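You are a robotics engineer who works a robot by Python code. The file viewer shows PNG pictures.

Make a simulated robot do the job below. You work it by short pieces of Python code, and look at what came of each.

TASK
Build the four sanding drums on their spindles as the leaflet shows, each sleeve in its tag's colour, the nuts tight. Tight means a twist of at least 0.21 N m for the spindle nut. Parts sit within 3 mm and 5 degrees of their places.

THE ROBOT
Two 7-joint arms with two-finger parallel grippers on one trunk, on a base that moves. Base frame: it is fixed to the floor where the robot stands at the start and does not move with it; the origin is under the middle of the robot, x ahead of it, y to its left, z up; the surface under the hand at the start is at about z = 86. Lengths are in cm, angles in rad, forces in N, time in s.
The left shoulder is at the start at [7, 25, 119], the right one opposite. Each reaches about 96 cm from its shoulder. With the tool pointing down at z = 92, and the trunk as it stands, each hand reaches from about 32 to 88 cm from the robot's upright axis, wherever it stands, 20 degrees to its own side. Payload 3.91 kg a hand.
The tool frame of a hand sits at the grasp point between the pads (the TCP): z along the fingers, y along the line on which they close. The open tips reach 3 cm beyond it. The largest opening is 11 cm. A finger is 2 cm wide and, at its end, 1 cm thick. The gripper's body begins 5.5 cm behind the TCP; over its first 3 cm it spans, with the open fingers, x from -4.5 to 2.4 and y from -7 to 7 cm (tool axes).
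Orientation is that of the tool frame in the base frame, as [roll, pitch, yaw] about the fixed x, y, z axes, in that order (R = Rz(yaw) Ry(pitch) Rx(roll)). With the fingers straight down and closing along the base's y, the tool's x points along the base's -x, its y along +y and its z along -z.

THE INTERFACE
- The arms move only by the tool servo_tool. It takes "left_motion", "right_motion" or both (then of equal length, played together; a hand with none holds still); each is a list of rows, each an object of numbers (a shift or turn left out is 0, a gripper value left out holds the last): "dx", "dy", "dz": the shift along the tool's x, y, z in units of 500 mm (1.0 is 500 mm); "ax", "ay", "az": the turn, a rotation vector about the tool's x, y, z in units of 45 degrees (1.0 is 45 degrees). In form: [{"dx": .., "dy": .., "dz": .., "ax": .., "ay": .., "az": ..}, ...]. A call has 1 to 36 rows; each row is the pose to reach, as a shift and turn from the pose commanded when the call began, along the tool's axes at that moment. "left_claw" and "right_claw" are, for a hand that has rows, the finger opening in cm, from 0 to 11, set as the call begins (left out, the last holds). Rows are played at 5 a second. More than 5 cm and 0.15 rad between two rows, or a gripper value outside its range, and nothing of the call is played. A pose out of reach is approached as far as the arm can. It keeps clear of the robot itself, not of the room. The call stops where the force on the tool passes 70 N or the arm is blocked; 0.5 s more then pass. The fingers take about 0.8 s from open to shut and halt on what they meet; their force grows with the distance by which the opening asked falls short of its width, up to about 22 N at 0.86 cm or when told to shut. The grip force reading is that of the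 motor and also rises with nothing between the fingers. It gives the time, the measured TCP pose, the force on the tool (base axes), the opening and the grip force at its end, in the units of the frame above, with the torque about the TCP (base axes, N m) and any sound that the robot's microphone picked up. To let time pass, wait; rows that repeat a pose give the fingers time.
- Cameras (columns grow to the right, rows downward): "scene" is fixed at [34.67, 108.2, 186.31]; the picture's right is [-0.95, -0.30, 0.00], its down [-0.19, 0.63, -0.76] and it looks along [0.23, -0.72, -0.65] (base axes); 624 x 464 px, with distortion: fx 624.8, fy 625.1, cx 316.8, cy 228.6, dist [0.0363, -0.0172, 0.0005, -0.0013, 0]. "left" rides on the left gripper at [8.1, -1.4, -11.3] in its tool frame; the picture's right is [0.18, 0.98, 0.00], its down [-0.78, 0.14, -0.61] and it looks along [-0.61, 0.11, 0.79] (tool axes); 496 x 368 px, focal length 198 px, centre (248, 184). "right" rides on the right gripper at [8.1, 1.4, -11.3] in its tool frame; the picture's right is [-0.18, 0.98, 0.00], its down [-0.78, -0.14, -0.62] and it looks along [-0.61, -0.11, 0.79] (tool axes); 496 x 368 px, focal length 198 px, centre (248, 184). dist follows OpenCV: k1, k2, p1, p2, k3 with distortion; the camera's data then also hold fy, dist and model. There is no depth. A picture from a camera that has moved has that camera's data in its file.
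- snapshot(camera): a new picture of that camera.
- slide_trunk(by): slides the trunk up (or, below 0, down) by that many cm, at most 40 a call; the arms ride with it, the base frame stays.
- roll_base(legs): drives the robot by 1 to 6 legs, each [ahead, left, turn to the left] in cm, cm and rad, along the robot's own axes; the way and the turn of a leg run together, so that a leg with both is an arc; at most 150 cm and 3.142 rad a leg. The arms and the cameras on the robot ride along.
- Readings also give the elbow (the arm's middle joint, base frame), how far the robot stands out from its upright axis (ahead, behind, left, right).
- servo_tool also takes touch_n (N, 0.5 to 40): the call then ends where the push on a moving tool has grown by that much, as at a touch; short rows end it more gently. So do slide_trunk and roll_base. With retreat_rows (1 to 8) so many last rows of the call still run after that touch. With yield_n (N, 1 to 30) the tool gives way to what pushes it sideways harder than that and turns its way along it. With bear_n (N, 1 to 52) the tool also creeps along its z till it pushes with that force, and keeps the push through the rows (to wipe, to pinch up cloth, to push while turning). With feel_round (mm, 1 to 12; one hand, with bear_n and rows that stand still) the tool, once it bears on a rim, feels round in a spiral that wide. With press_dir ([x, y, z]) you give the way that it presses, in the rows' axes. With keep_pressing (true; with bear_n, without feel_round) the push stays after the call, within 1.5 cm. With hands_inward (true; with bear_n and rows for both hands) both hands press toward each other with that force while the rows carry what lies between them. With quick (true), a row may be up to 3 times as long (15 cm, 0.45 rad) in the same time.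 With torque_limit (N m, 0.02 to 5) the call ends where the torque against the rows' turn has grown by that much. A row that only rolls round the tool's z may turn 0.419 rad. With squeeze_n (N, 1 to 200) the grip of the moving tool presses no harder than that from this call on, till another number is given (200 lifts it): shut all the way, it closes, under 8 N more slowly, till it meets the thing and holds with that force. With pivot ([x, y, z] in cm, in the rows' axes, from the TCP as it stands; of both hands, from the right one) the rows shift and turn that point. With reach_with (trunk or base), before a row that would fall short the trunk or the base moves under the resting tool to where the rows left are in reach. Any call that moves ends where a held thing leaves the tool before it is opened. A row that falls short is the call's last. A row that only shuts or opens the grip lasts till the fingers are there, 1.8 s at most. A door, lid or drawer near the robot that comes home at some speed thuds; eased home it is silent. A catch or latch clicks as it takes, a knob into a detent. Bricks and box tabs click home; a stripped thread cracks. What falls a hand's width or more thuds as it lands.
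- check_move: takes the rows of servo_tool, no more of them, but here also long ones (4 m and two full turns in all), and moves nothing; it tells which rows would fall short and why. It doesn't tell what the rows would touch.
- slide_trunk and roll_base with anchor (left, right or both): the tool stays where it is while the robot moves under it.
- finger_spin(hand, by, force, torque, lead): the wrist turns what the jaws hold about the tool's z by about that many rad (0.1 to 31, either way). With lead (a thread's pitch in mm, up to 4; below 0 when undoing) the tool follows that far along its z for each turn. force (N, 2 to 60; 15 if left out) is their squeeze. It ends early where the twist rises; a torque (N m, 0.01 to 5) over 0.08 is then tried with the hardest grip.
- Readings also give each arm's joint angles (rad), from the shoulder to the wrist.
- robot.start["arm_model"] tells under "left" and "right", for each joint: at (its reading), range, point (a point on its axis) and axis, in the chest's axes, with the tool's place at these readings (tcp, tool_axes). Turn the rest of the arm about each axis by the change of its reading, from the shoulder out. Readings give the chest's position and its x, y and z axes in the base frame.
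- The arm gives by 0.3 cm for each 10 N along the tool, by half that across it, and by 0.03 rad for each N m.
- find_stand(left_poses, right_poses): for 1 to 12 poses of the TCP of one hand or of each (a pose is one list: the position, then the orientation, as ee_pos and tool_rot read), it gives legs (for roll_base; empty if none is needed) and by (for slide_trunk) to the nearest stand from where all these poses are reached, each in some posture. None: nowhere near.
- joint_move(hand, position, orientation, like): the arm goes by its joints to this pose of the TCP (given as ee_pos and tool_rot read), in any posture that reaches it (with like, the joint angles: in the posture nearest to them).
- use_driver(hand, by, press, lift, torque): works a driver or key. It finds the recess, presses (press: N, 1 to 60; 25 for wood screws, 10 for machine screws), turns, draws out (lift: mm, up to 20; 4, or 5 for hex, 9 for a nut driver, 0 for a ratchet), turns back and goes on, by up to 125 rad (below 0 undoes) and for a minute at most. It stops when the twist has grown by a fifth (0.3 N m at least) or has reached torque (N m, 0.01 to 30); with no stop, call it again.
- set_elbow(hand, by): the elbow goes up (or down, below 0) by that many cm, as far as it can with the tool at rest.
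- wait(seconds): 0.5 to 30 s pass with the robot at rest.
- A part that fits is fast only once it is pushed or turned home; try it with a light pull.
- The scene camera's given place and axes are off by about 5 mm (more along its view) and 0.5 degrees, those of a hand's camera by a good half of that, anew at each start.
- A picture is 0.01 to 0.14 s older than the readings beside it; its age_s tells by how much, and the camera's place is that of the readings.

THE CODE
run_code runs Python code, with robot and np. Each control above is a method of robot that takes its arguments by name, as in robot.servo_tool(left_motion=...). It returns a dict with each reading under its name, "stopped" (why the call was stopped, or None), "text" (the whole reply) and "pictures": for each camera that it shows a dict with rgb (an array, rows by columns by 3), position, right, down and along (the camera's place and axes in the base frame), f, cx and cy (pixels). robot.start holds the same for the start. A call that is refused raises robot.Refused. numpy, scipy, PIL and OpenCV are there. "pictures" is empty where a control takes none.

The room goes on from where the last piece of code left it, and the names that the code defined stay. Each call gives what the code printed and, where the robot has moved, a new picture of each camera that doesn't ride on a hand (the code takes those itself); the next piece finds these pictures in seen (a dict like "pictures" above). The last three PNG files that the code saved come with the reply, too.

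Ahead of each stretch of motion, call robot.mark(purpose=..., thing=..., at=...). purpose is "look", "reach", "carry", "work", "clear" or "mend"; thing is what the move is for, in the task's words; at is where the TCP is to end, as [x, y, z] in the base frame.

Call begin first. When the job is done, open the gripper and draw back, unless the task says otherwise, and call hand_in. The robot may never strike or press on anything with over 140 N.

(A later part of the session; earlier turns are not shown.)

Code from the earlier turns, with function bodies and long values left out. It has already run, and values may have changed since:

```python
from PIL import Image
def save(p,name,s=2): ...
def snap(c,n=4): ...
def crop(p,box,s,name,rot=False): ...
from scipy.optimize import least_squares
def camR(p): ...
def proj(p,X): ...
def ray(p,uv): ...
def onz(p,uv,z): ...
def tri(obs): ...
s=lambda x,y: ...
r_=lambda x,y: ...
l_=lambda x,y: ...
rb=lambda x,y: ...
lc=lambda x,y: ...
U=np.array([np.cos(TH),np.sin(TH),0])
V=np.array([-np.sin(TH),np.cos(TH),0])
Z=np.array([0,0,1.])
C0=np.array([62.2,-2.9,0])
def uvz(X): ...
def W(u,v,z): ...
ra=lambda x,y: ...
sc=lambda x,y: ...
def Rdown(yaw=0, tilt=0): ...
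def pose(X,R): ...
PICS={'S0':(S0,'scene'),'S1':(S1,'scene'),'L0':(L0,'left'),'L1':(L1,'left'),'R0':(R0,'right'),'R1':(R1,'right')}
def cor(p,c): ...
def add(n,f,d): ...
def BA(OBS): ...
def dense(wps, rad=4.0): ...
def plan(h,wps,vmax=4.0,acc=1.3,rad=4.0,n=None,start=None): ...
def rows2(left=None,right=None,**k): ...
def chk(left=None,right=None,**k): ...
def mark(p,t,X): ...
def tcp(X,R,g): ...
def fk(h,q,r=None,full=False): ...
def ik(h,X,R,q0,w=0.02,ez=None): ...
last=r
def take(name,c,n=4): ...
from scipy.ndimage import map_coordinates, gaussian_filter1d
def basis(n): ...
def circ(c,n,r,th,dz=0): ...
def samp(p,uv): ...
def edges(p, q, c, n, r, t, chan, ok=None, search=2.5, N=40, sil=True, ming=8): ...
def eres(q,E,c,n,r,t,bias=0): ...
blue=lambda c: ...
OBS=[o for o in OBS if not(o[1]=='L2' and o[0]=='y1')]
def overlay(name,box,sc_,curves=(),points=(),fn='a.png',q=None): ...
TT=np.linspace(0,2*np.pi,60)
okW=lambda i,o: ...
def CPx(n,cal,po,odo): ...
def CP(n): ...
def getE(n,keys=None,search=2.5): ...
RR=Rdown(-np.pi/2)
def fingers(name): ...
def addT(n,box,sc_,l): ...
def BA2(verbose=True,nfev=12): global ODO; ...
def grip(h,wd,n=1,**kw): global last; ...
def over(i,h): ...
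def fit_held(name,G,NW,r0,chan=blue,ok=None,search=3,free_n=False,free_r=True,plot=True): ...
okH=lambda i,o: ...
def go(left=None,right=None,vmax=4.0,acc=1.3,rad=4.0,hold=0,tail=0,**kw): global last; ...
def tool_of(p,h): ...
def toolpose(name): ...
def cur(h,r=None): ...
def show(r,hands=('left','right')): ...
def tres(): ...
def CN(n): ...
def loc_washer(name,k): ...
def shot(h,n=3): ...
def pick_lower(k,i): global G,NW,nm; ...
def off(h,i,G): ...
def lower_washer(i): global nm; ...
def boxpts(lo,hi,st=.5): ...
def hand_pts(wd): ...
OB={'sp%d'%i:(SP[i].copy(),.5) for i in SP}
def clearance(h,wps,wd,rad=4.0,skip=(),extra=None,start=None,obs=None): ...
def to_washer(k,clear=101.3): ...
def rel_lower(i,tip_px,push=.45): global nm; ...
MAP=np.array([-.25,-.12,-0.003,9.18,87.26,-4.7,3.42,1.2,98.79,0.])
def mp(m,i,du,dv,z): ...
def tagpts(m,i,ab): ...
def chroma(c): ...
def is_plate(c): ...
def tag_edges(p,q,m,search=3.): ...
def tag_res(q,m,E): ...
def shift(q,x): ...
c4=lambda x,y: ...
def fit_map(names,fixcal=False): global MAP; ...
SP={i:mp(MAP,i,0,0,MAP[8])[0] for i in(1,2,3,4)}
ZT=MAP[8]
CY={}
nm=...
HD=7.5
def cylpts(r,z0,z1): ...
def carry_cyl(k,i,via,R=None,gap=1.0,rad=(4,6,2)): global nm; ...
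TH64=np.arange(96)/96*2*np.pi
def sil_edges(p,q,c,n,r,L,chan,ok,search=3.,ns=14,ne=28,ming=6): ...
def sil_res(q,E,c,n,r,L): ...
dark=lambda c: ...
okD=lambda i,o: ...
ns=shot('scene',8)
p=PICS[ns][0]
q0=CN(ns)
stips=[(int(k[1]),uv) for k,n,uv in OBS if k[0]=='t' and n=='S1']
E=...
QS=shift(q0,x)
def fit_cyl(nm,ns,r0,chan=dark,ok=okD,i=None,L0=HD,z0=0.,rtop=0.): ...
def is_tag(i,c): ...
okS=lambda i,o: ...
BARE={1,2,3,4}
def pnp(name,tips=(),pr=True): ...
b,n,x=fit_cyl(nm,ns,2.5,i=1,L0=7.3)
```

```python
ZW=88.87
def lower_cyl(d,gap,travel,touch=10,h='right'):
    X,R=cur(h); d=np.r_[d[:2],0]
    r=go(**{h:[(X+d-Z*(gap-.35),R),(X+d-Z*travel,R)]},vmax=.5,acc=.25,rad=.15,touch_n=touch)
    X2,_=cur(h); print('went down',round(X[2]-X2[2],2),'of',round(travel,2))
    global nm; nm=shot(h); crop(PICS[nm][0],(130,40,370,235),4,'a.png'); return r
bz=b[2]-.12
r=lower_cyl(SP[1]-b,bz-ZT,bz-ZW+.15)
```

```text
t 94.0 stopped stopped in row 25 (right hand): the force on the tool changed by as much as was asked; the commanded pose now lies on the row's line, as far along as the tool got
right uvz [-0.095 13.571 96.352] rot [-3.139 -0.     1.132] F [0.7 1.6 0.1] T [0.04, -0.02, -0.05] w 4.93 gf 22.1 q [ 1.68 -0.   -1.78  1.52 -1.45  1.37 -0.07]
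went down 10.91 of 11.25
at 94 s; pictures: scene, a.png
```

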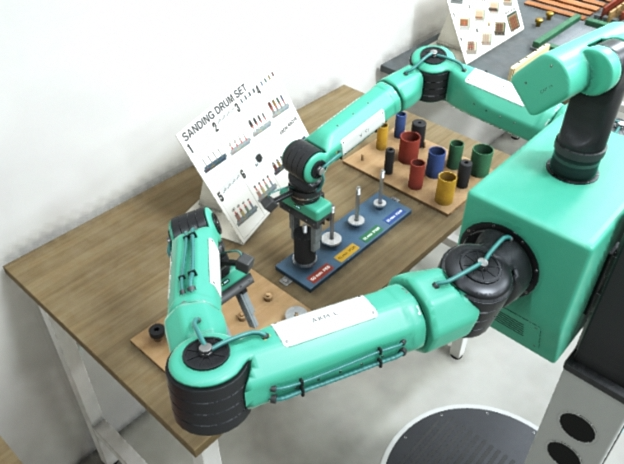

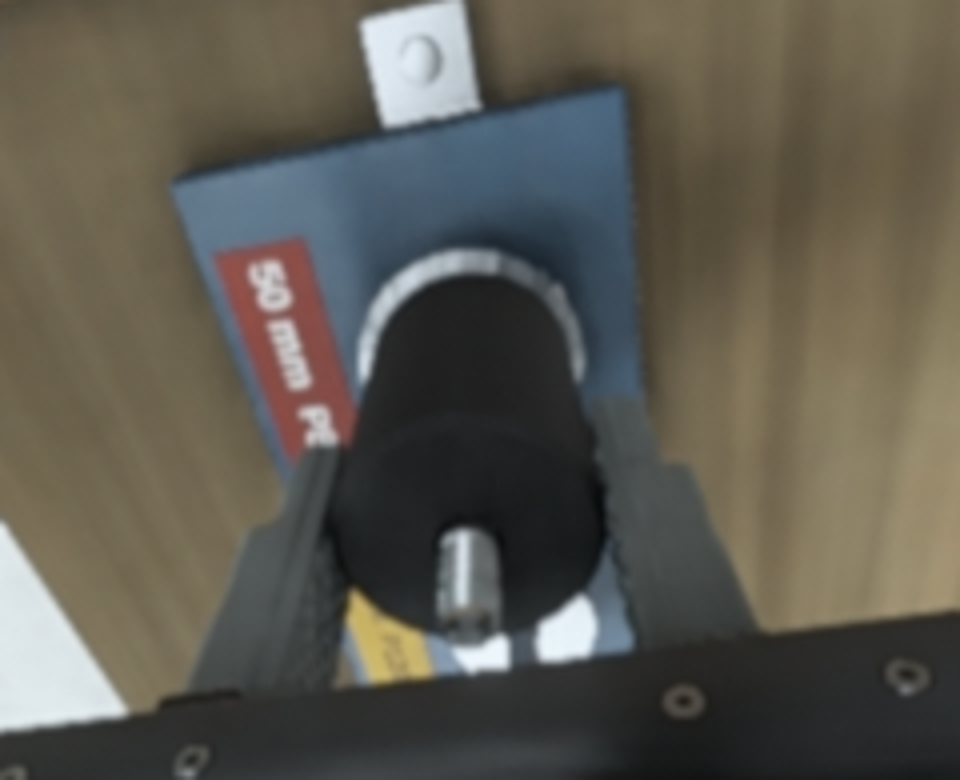

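```python
for k,d in dict(D45=5,D35=4.1,D27=3.3,D20=2.5).items():
    CY[k]['r']=d/2
    if k in OB: OB[k]=(CY[k]['c'].copy(),d/2)
OB['on1']=(np.r_[SP[1][:2],96.4],2.5); BARE.discard(1)
def best_yaw(k,wd,yaws=(-130,-120,-110,-100,-90,-80,-70,-60,-50,-40,-30)):
    c=CY[k]['c']
    for y in yaws:
        R=Rdown(np.radians(y)); print(y,end=' '); clearance('right',[(c,R)],wd,start=(c+5*Z,R),skip=[k])
best_yaw('D35',6.0,(-120,-105,-90,-75,-60))
def fetch_cyl(k,wd,yaw=-90,rad=(2.5,7,2.5)):
    global nm
    X,R=cur('right'); c=CY[k]['c']; Rg=Rdown(np.radians(yaw)); up=np.r_[X[:2],103.5]
    mid=up+(c-up)*.6; mid[2]=103.5
    wp=[(up,R),(mid,Rg),(c+5.5*Z,Rg),(c,Rg)]
    chk(right=wp,rad=rad)
    if clearance('right',wp,wd,rad)<.3: print('NOT MOVED'); return False
    go(right=wp,rad=rad,hold=2,right_claw=wd); nm=shot('right')
    overlay(nm,(60,20,400,235),3,[circ(c['c'],Z,c['r'],TT) for kk,c in CY.items() if kk in OB],q=CN(nm),fn='c.png'); return True
mark('reach','41 mm drum',CY['D35']['c'])
fetch_cyl('D35',6.0)
```

```text
-120 clearance {'Sr50': 1.74, 'Sb25': 0.9}
-105 clearance {'Sr50': 2.88, 'Sb25': 0.53}
-90 clearance {'Sb25': 0.64}
-75 clearance {'Sb25': 0.57}
-60 clearance {'Sb25': 1.29}
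every row is in reach
clearance {'sp1': 2.32, 'sp2': 1.89, 'sp3': 1.71, 'sp4': 1.77, 'D35': 0.95, 'Sb25': 0.64, 'on1': 0.35}
t 99.9 stopped None
right uvz [ 10.508 -44.944  94.318] rot [3.14  0.003 1.135] F [-0.2  0.  -0.6] T [0.02, -0.02, 0.03] w 6.03 gf 0.0 q [ 1.66  1.07 -1.83  1.52 -1.53  1.39 -1.12]
at 100 s; pictures: scene, c.png
```

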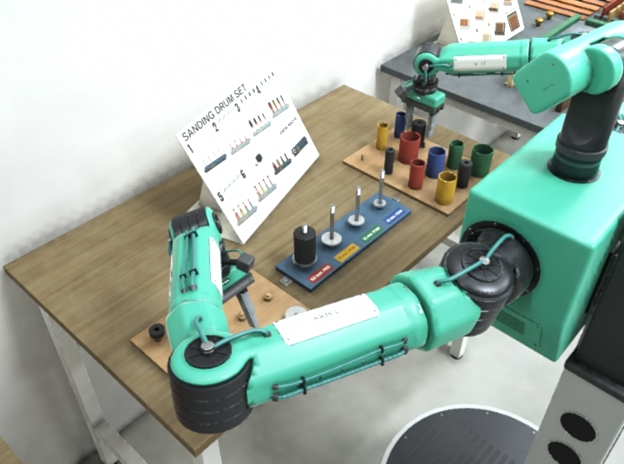

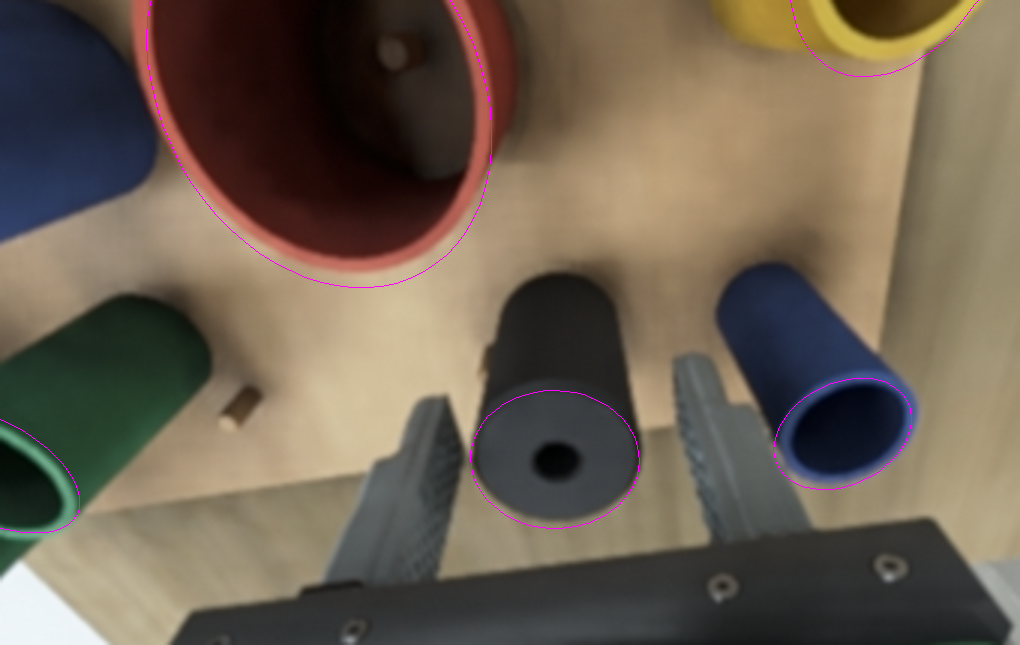

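```python
r=grip('right',0)
mark('carry','41 mm drum',np.r_[SP[2][:2],96.4])
carry_cyl('D35',2,lambda X,R:[(X+12.5*Z,R),(W(3,-14,109.3),RR)],rad=(4,8,2))
ns=shot('scene',6)
b,n,x=fit_cyl(nm,ns,2.05,i=2,L0=7.3)
```

```text
t 101.0 stopped None
right uvz [ 10.572 -44.923  94.266] rot [3.141 0.003 1.135] F [ 0.3  0.5 -0.4] T [0.0, -0.05, -0.01] w 4.03 gf 22.1 q [ 1.65  1.06 -1.83  1.52 -1.52  1.39 -1.12]
every row is in reach
clearance {'sp2': 0.98, 'sp3': 2.87, 'sp4': 2.96, 'Sb25': 1.3}
t 105.7 stopped None
right uvz [ -0.415   4.543 107.321] rot [-3.138 -0.004  1.132] F [ 0.7  0.8 -1.7] T [-0.02, 0.01, -0.04] w 4.03 gf 22.3 q [ 1.85  0.24 -1.69  1.72 -1.31  1.48 -0.11]
R28 edges 42 {2: 28, 4: 12} shift [-0.053 -0.229 -0.118] rot [-0.011  0.003  0.013] r 0.45 res 0.05
x [ 0.544  0.023 -0.213 -0.014 -0.01   2.017  7.267 -0.159 -0.139] edges [67, 60] res 0.10142442634640146
bottom [ -0.538   4.789 100.152] offset to tip [ 0.304 -0.325 -1.384] lean deg [0.749 0.536]
at 106 s; pictures: scene, a.png, b.png
```

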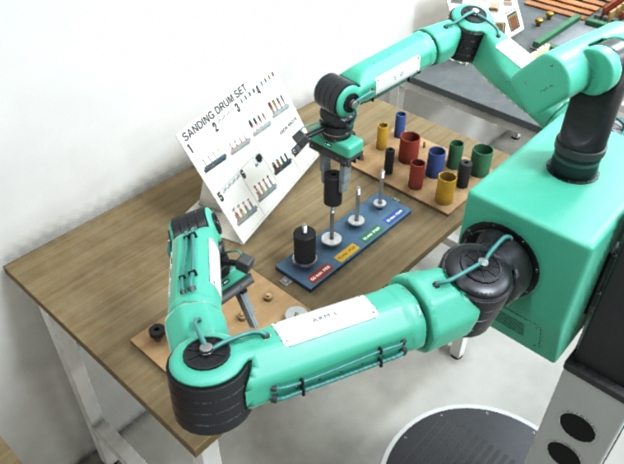

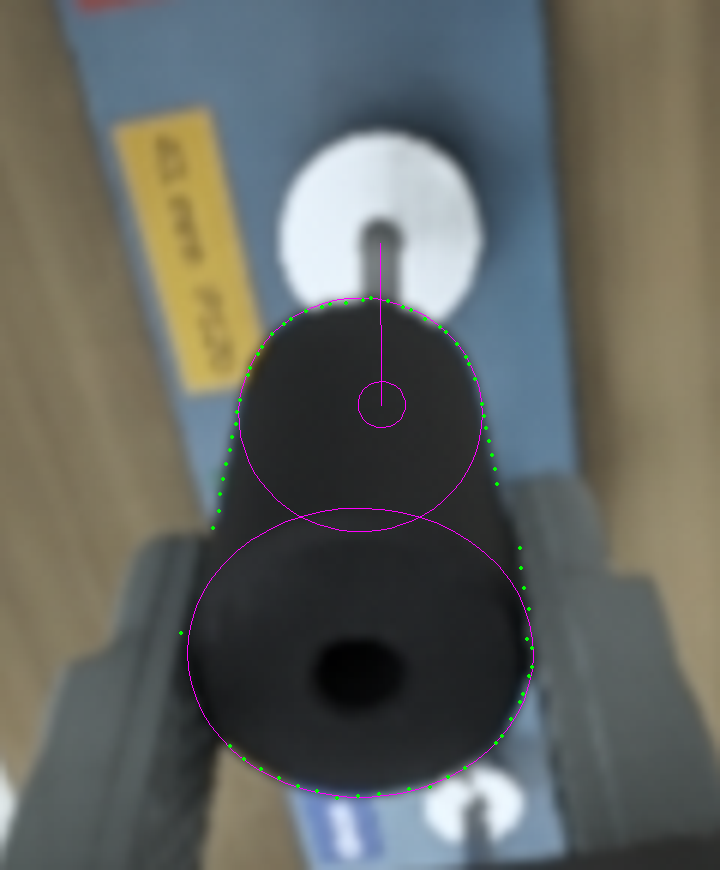

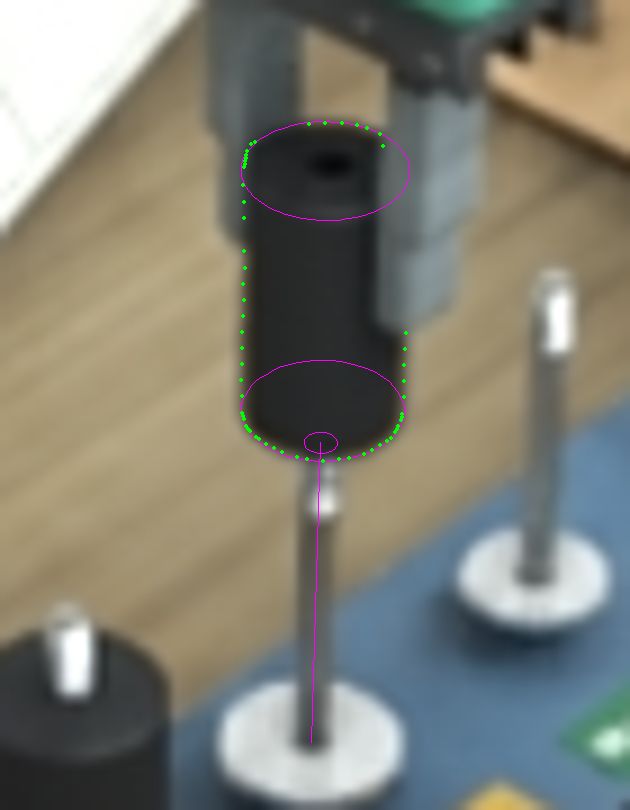

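```python
bz=b[2]-.2
r=lower_cyl(SP[2]-b,bz-ZT,bz-ZW+.15)
```

```text
t 108.2 stopped stopped in row 10 (right hand): the force on the tool changed by as much as was asked; the commanded pose now lies on the row's line, as far along as the tool got
right uvz [  0.009   4.085 104.069] rot [ 3.129 -0.001  1.135] F [ 2.2  0.4 -1.9] T [-0.07, -0.21, -0.01] w 4.03 gf 21.4 q [ 1.81  0.24 -1.73  1.74 -1.37  1.44 -0.1 ]
went down 3.25 of 11.23
at 108 s; pictures: scene, a.png
```

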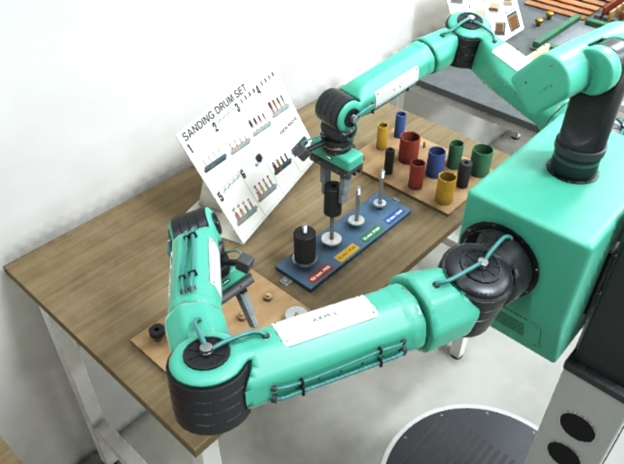

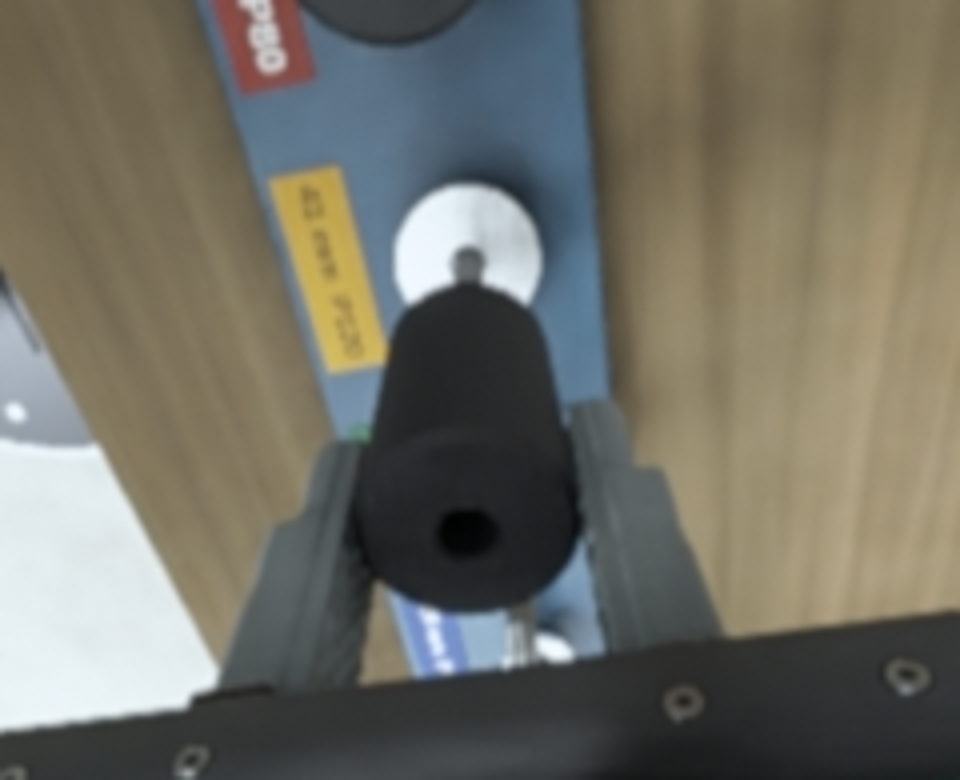

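```python
ns=shot('scene',6)
b,n,x=fit_cyl(nm,ns,2.05,i=2,L0=7.3)
print(last['text'])
```

```text
R30 edges 52 {2: 16} shift [-0.273 -0.106 -0.15 ] rot [-0.033  0.013 -0.197] r 0.46 res 0.06
x [ 0.528 -0.014 -0.177 -0.013 -0.009  2.029  7.235 -0.279 -0.172] edges [66, 55] res 0.08048710617646293
bottom [-0.256  4.416 96.862] offset to tip [0.021 0.048 1.906] lean deg [-0.201  0.723]
time: 108.2
left_ee_pos: [71.32, 38.73, 97.96]
left_tool_rot: [3.136, -0.488, 2.706]
left_contact_force: [0.0, 0.4, -0.4]
left_torque: [0.02, 0.02, -0.04]
left_grip_width: 4.79
left_gripper_force: 0.0
left_joint angles: [1.768, 1.251, -1.904, 1.93, 1.873, -1.799, 0.675]
left_elbow: [60.53, 66.66, 120.85]
right_ee_pos: [63.61, 0.93, 104.11]
right_tool_rot: [3.13, 0.001, 1.134]
right_contact_force: [2.2, -0.6, -1.9]
right_torque: [-0.07, -0.21, -0.01]
right_grip_width: 4.03
right_gripper_force: 21.4
right_joint angles: [1.812, 0.239, -1.726, 1.742, -1.37, 1.436, -0.096]
right_elbow: [42.59, -29.45, 127.78]
right joints allow a turn about the tool's z of: [3.665, -2.793]
trunk travel left (down, up): [-62.2, 31.8]
robot x, y, heading: [14.88, 18.77, -0.436]
stands out: [58.2, 29.0, 70.3, 38.7]
chest position: [15.7, 18.94, 118.67]
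chest axes: [[0.9073, -0.4204, -0.004], [0.4204, 0.9073, -0.0016], [0.0043, -0.0002, 1.0]]
stopped in row 10 (right hand): the force on the tool changed by as much as was asked; the commanded pose now lies on the row's line, as far along as the tool got
at 108 s; pictures: a.png, b.png
```

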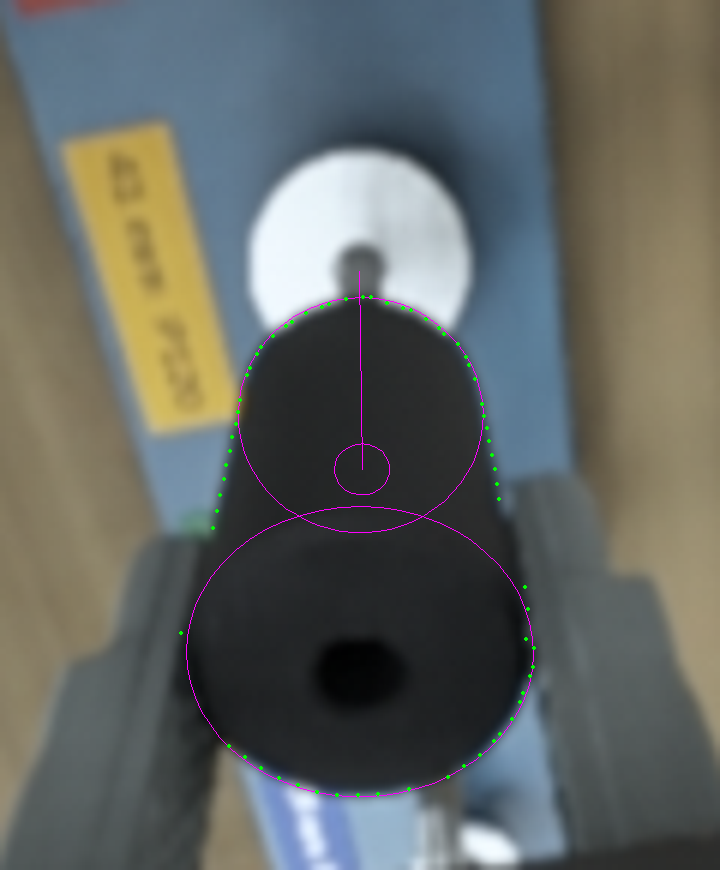

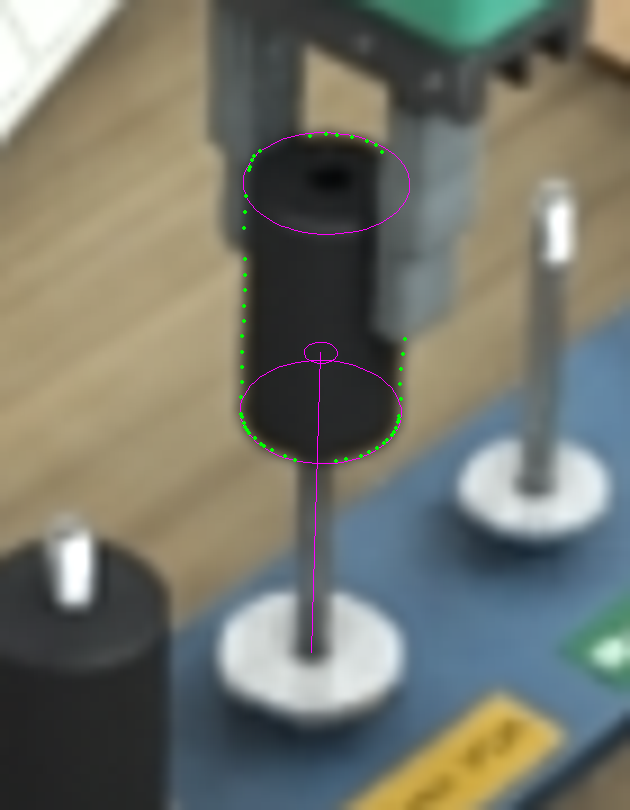

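```python
def on_down(h,travel,d=np.zeros(3),touch=15):
    X,R=cur(h); r=go(**{h:[(X+d-Z*travel,R)]},vmax=.5,acc=.3,touch_n=touch)
    X2,_=cur(h); print('went down',round(X[2]-X2[2],2),'of',round(travel,2))
    global nm; nm=shot(h); crop(PICS[nm][0],(130,40,370,235),4,'a.png'); return r
r=on_down('right',b[2]-.2-ZW+.1,.05*U)
```

```text
t 112.1 stopped None
right uvz [-0.115  4.078 96.549] rot [-3.141 -0.001  1.133] F [ 0.3  1.2 -0.3] T [-0.02, -0.03, 0.01] w 4.03 gf 21.6 q [ 1.7   0.23 -1.8   1.74 -1.48  1.35 -0.08]
went down 7.52 of 7.89
at 112 s; pictures: scene, a.png
```

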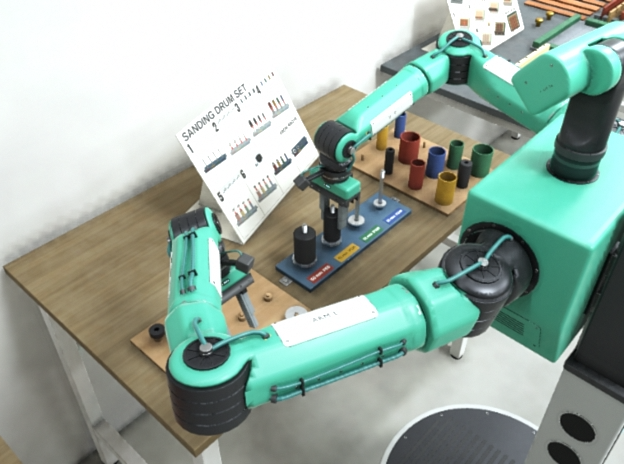

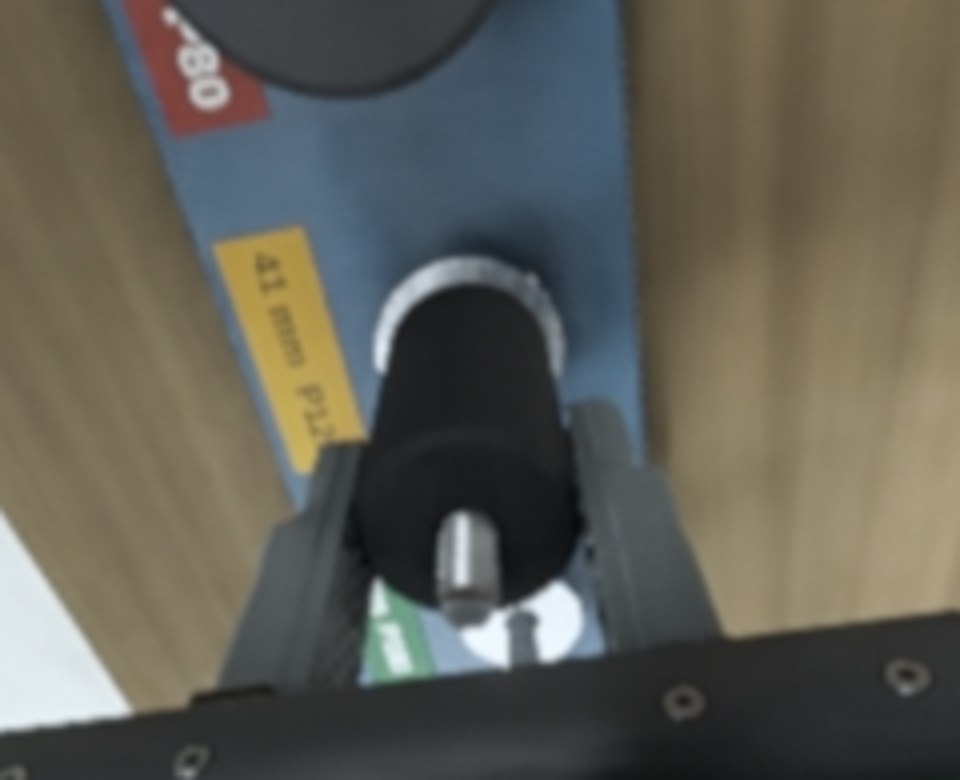

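```python
OB['on2']=(np.r_[SP[2][:2],96.4],2.05); BARE.discard(2)
for k in CY:
    if k in OB: CY[k]['c']=CY[k]['c']+.2*V; OB[k]=(CY[k]['c'].copy(),CY[k]['r'])
mark('reach','33 mm drum',CY['D27']['c'])
if fetch_cyl('D27',5.3):
    r=grip('right',0)
    if abs(r['right_grip_width']-3.23)<.15:
        mark('carry','33 mm drum',np.r_[SP[3][:2],96.4])
        carry_cyl('D27',3,lambda X,R:[(X+12.5*Z,R),(W(-3,-17,109.3),RR)],rad=(4,8,2))
        ns=shot('scene',6)
        b,n,x=fit_cyl(nm,ns,1.65,i=3,L0=7.3)
```

```text
every row is in reach
clearance {'sp2': 2.0, 'sp3': 1.71, 'sp4': 1.71, 'D27': 1.0, 'Sb40': 1.9, 'on2': 0.48}
t 117.3 stopped None
right uvz [ -9.794 -36.373  94.061] rot [-3.14  -0.001  1.131] F [-0.5 -0.8  0.7] T [0.0, 0.01, 0.01] w 5.34 gf 0.2 q [ 1.72  1.36 -1.9   2.25 -1.67  1.4  -0.67]
t 118.2 stopped None
right uvz [ -9.912 -36.458  93.982] rot [-3.141 -0.005  1.133] F [ 1.1 -0.7  0.1] T [0.0, 0.0, -0.01] w 3.25 gf 22.4 q [ 1.71  1.36 -1.9   2.25 -1.67  1.4  -0.68]
every row is in reach
clearance {'sp3': 0.98, 'sp4': 2.88, 'Sb40': 2.64}
t 122.3 stopped None
right uvz [ -0.65   -4.732 107.198] rot [-3.141  0.003  1.139] F [0.7 0.2 0.7] T [0.01, -0.03, 0.05] w 3.25 gf 22.6 q [ 1.88  0.46 -1.72  1.88 -1.32  1.48 -0.18]
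R34 edges 61 {3: 28} shift [-0.121 -0.158 -0.193] rot [-0.11  -0.015 -0.258] r 0.45 res 0.12
x [ 0.13   0.01  -0.506 -0.041 -0.007  1.603  7.437 -0.111 -0.014] edges [66, 55] res 0.14341904606212097
bottom [ -0.813  -5.084 100.081] offset to tip [ 0.587  0.358 -1.313] lean deg [0.398 2.514]
at 122 s; pictures: scene, c.png, a.png, b.png
```

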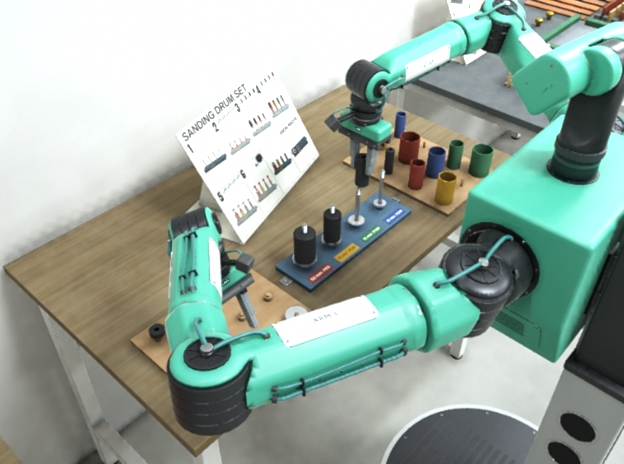

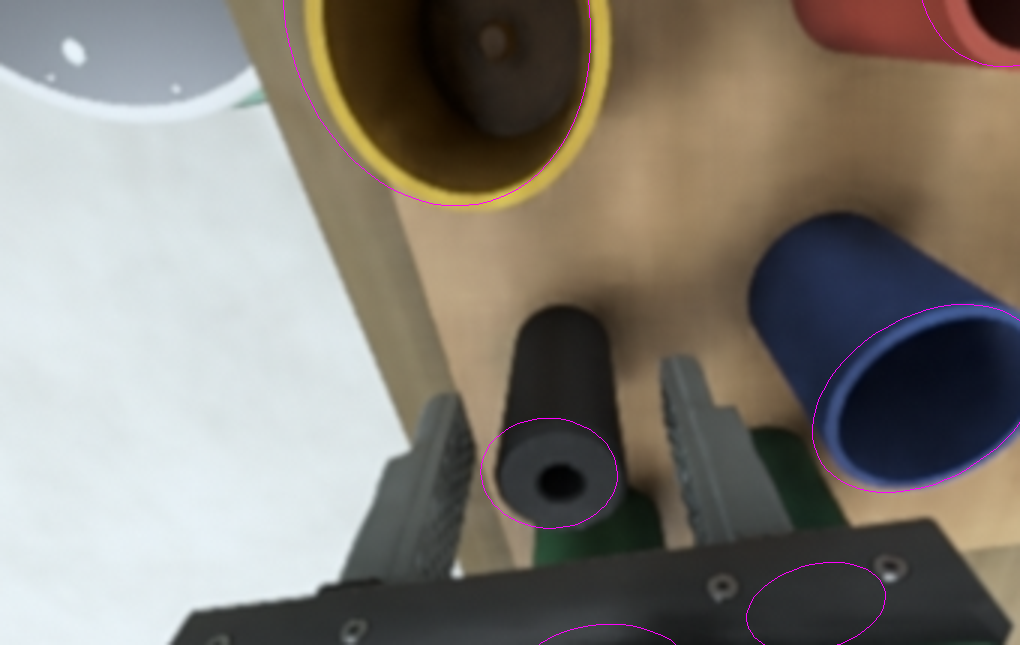

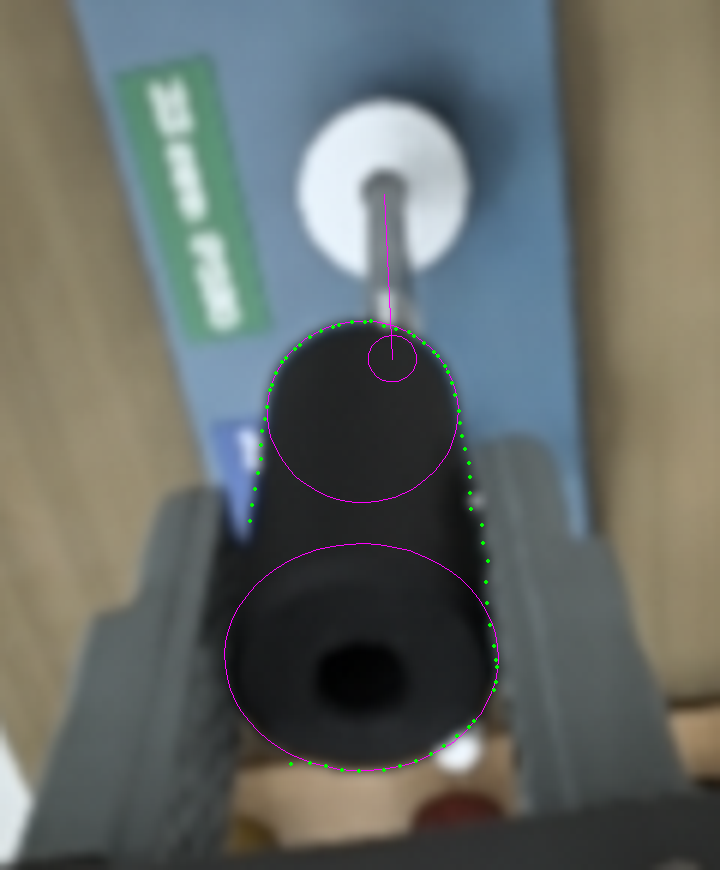

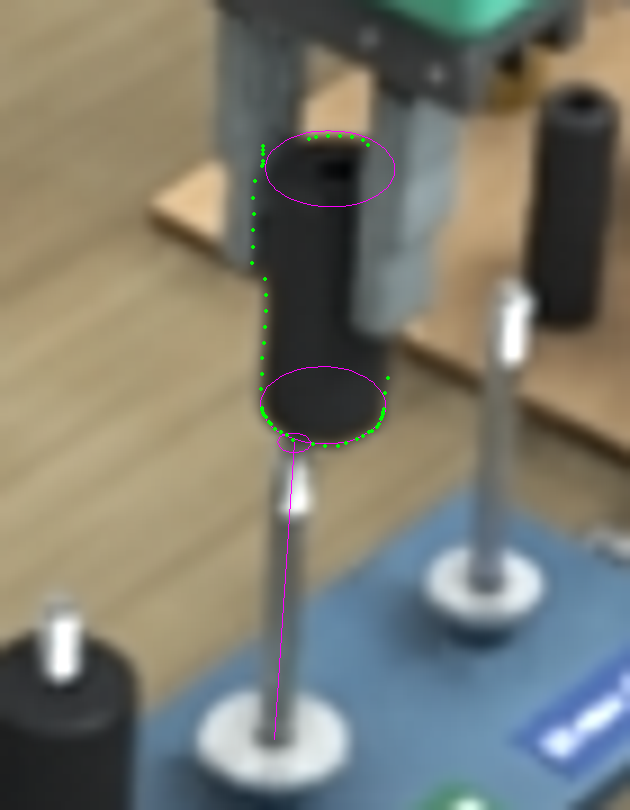

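```python
def fit_cyl(nm,ns,r0,chan=dark,ok=okD,i=None,L0=7.3,z0=-.15,tgt=None,sr=.03):
    q,xs,_=pnp(nm); X,R=toolpose(nm); X=X+xs[:3]; views=[(PICS[nm][0],q)]+([(PICS[ns][0],QS)] if ns else [])
    x=np.array([0,0,z0,0,0,r0,L0,0,0.]); x0=x.copy()
    def mod(x): return X+R@x[:3],-(R@np.r_[x[3:5],1]),x[5],x[6]
    for se in(4,2,1.5):
        EE=[sil_edges(p,qq,*mod(x),chan,ok,se if j==0 else min(se,2.5),ns=20) for j,(p,qq) in enumerate(views)]
        if ns: EE[1]=EE[1][EE[1][:,0]>.5]
        def f(x): return np.concatenate([(sil_res(qq,E,*mod(x))+x[7+j])/.3 for j,((p,qq),E) in enumerate(zip(views,EE)) if len(E)]+[(x-x0)/[.4,.15,.2,.008,.008,sr,.08,.3,.3]])
        so=least_squares(f,x,loss='soft_l1',x_scale='jac'); x=so.x
    c,n,r_,L=mod(x); n/=np.linalg.norm(n); b=c-n*L
    print('x',x,'edges',[len(E) for E in EE],'res',np.median(abs(so.fun))*.3)
    if i: print('bottom',uvz(b),'offset to tip',uvz(C0+SP[i]-b),'lean deg',np.degrees(uvz(C0+n)[:2]))
    cv=[circ(c,n,r_,TT),circ(c,n,r_,TT,L)]+([circ(SP[i],Z,.42,TT),np.array([SP[i],SP[i]-10*Z])] if i else [])+(tgt or [])
    u0=proj(q,c)[0].astype(int); overlay(nm,(u0[0]-60,u0[1]-110,u0[0]+60,u0[1]+35),5,cv,EE[0][:,1:3],q=q)
    if ns:
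        u0=proj(QS,b)[0].astype(int); overlay(ns,(u0[0]-35,u0[1]-45,u0[0]+35,u0[1]+45),8,cv,EE[1][:,1:3],q=QS,fn='b.png')
        A,B=Image.open('a.png'),Image.open('b.png'); im=Image.new('RGB',(A.width+B.width,max(A.height,B.height))); im.paste(A,(0,0)); im.paste(B,(A.width,0)); import os; os.remove('b.png'); im.save('a.png')
    return b,n,x
b,n,x=fit_cyl(nm,ns,1.65,i=3,z0=-.3)
```

```text
R34 edges 61 {3: 28} shift [-0.121 -0.158 -0.193] rot [-0.11  -0.015 -0.258] r 0.45 res 0.12
x [-0.09  -0.015 -0.301 -0.012 -0.003  1.614  7.259 -0.155 -0.085] edges [77, 40] res 0.07341910691636144
bottom [ -0.813  -5.087 100.049] offset to tip [ 0.587  0.361 -1.281] lean deg [0.22  0.852]
at 122 s; pictures: a.png
```

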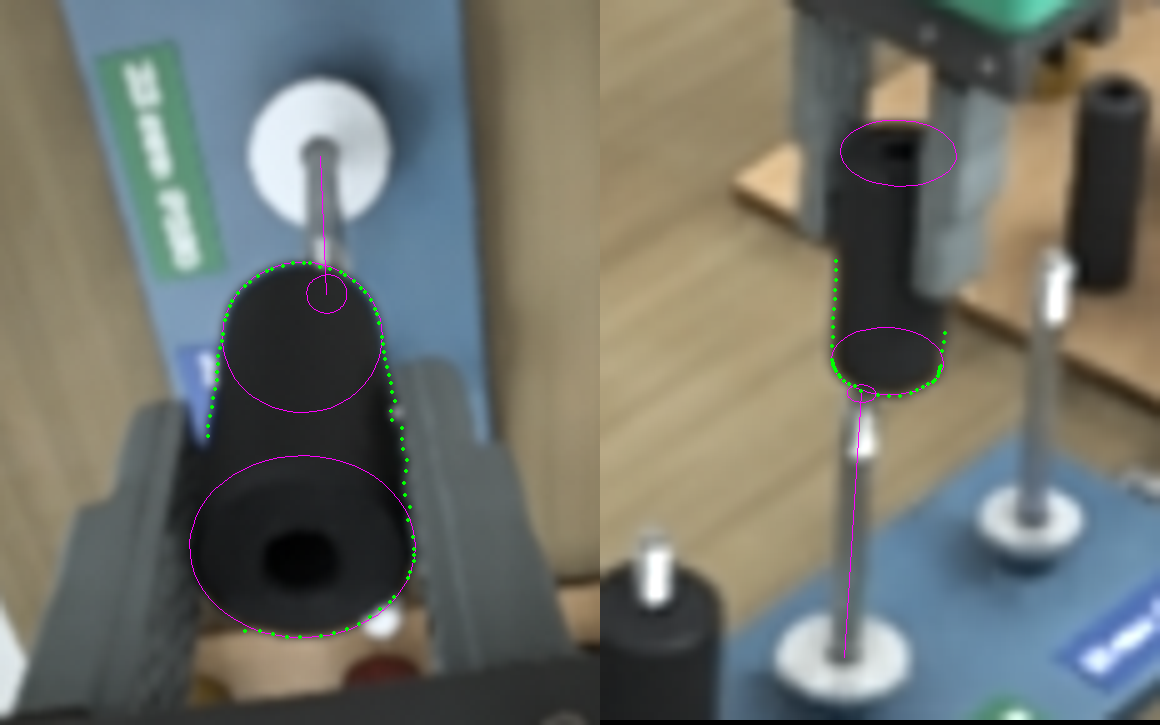

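```python
bz=b[2]-.2
r=lower_cyl(SP[3]-b,bz-ZT-.1,bz-ZW+.25,touch=14)
```

```text
t 127.7 stopped None
right uvz [ 0.129 -4.352 96.096] rot [-3.141  0.004  1.137] F [-2.7 -5.3  2.8] T [-0.03, 0.0, 0.0] w 3.25 gf 21.8 q [ 1.72  0.43 -1.84  1.87 -1.5   1.34 -0.15]
went down 11.1 of 11.23
at 128 s; pictures: scene, a.png
```

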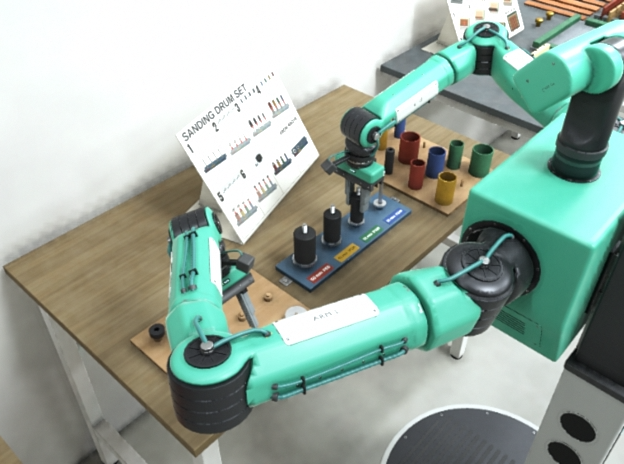

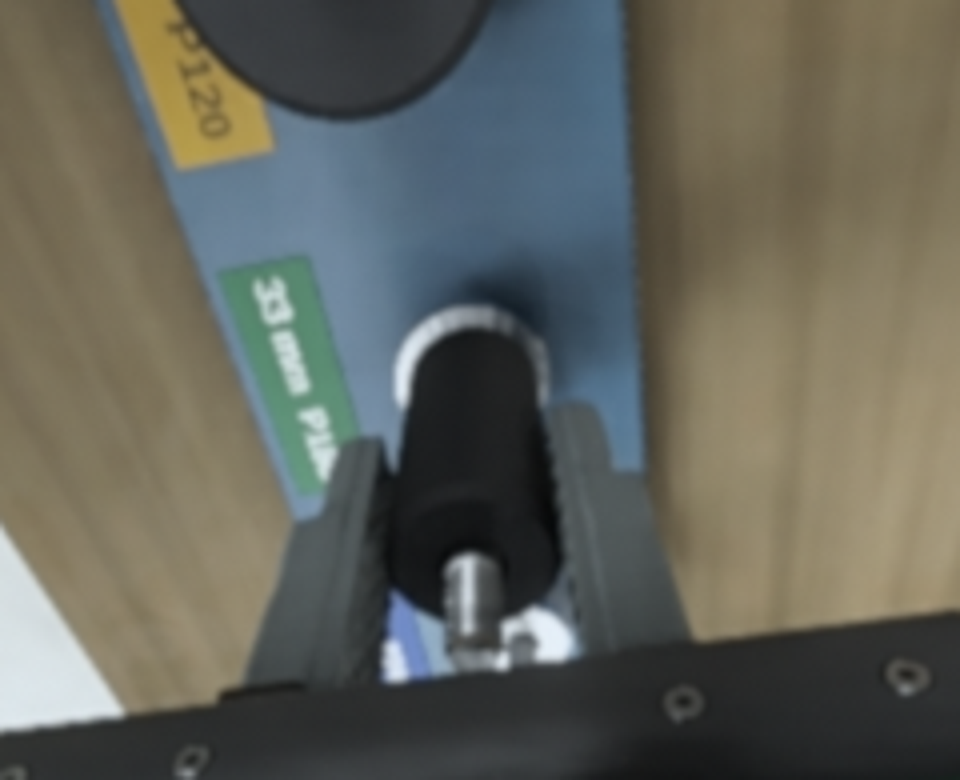

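```python
OB['on3']=(np.r_[SP[3][:2],96.4],1.65); BARE.discard(3)
mark('reach','25 mm drum',CY['D20']['c'])
if fetch_cyl('D20',4.8):
    r=grip('right',0)
    if abs(r['right_grip_width']-2.45)<.15:
        mark('carry','25 mm drum',np.r_[SP[4][:2],96.4])
        carry_cyl('D20',4,lambda X,R:[(X+11*Z,R),(W(2,-18,109.3),RR)],rad=(5,4,2))
        ns=shot('scene',6)
        b,n,x=fit_cyl(nm,ns,1.23,i=4)
```

```text
every row is in reach
clearance {'sp3': 1.5, 'sp4': 1.63, 'D20': 1.15, 'on3': 0.39}
t 132.7 stopped None
right uvz [  7.876 -27.919  94.162] rot [ 3.137 -0.004  1.13 ] F [-0.1  0.6  0.7] T [0.0, -0.02, -0.02] w 4.74 gf 0.0 q [ 1.67  0.87 -1.86  1.75 -1.55  1.35 -0.7 ]
t 133.2 stopped None
right uvz [  7.903 -27.92   94.177] rot [ 3.138 -0.002  1.13 ] F [ 1.7 -0.6 -0.5] T [-0.05, -0.09, 0.01] w 2.42 gf 21.8 q [ 1.67  0.87 -1.86  1.75 -1.55  1.35 -0.7 ]
every row is in reach
clearance {'sp4': 0.98}
t 135.8 stopped None
right uvz [ -0.285 -13.891 107.462] rot [-3.137  0.004  1.139] F [ 0.2 -0.7 -0.3] T [-0.01, 0.02, -0.01] w 2.42 gf 22.0 q [ 1.9   0.68 -1.75  1.97 -1.33  1.5  -0.32]
R38 edges 51 {4: 28} shift [-0.151 -0.092 -0.408] rot [-0.006 -0.005 -0.011] r 0.46 res 0.18
x [-0.035  0.004 -0.264  0.001  0.003  1.198  7.143 -0.228 -0.077] edges [73, 43] res 0.11036144795479197
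bottom [ -0.443 -14.043 100.175] offset to tip [ 0.226  0.128 -1.407] lean deg [0.092 0.207]
at 136 s; pictures: scene, c.png, a.png
```

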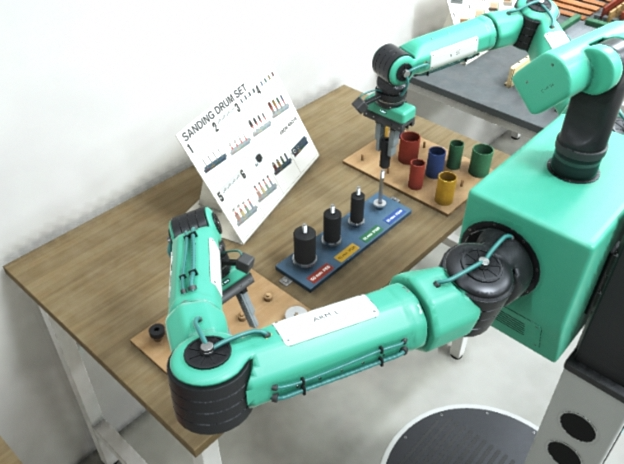

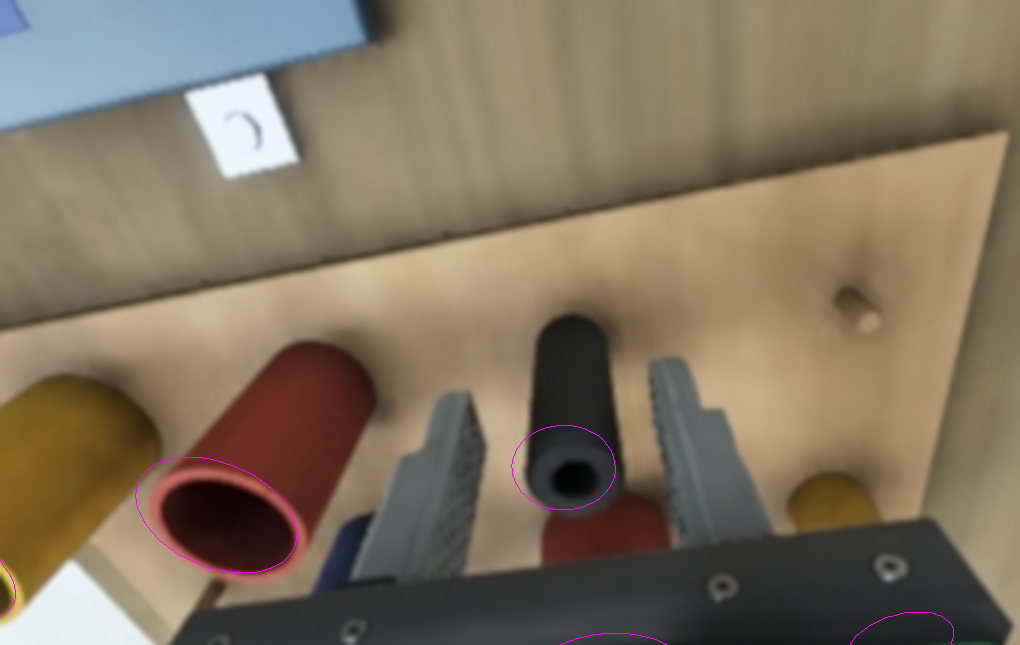

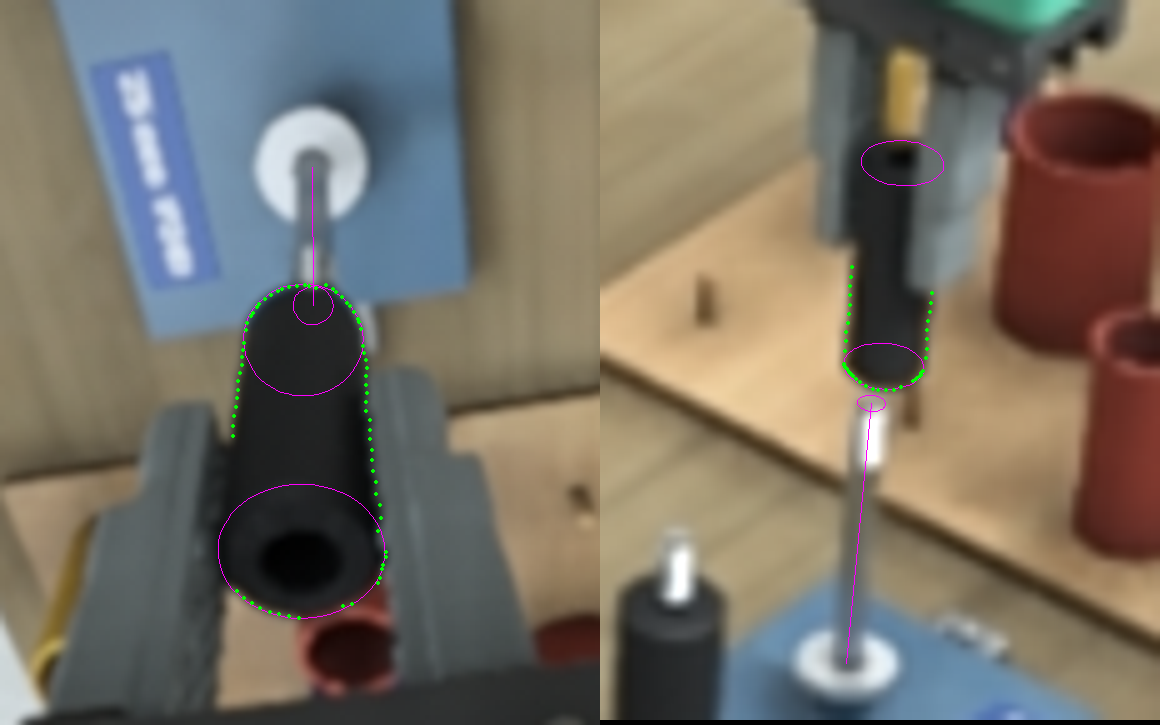

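```python
bz=b[2]-.2
r=lower_cyl(SP[4]-b-.02*U,bz-ZT-.1,bz-ZW+.15,touch=14)
```

```text
t 141.1 stopped None
right uvz [  0.049 -13.814  96.192] rot [-3.141  0.003  1.137] F [ 2.4 -1.9  7.3] T [-0.02, 0.0, 0.03] w 2.42 gf 21.4 q [ 1.73  0.66 -1.86  1.98 -1.53  1.35 -0.28]
went down 11.27 of 11.26
at 141 s; pictures: scene, a.png
```

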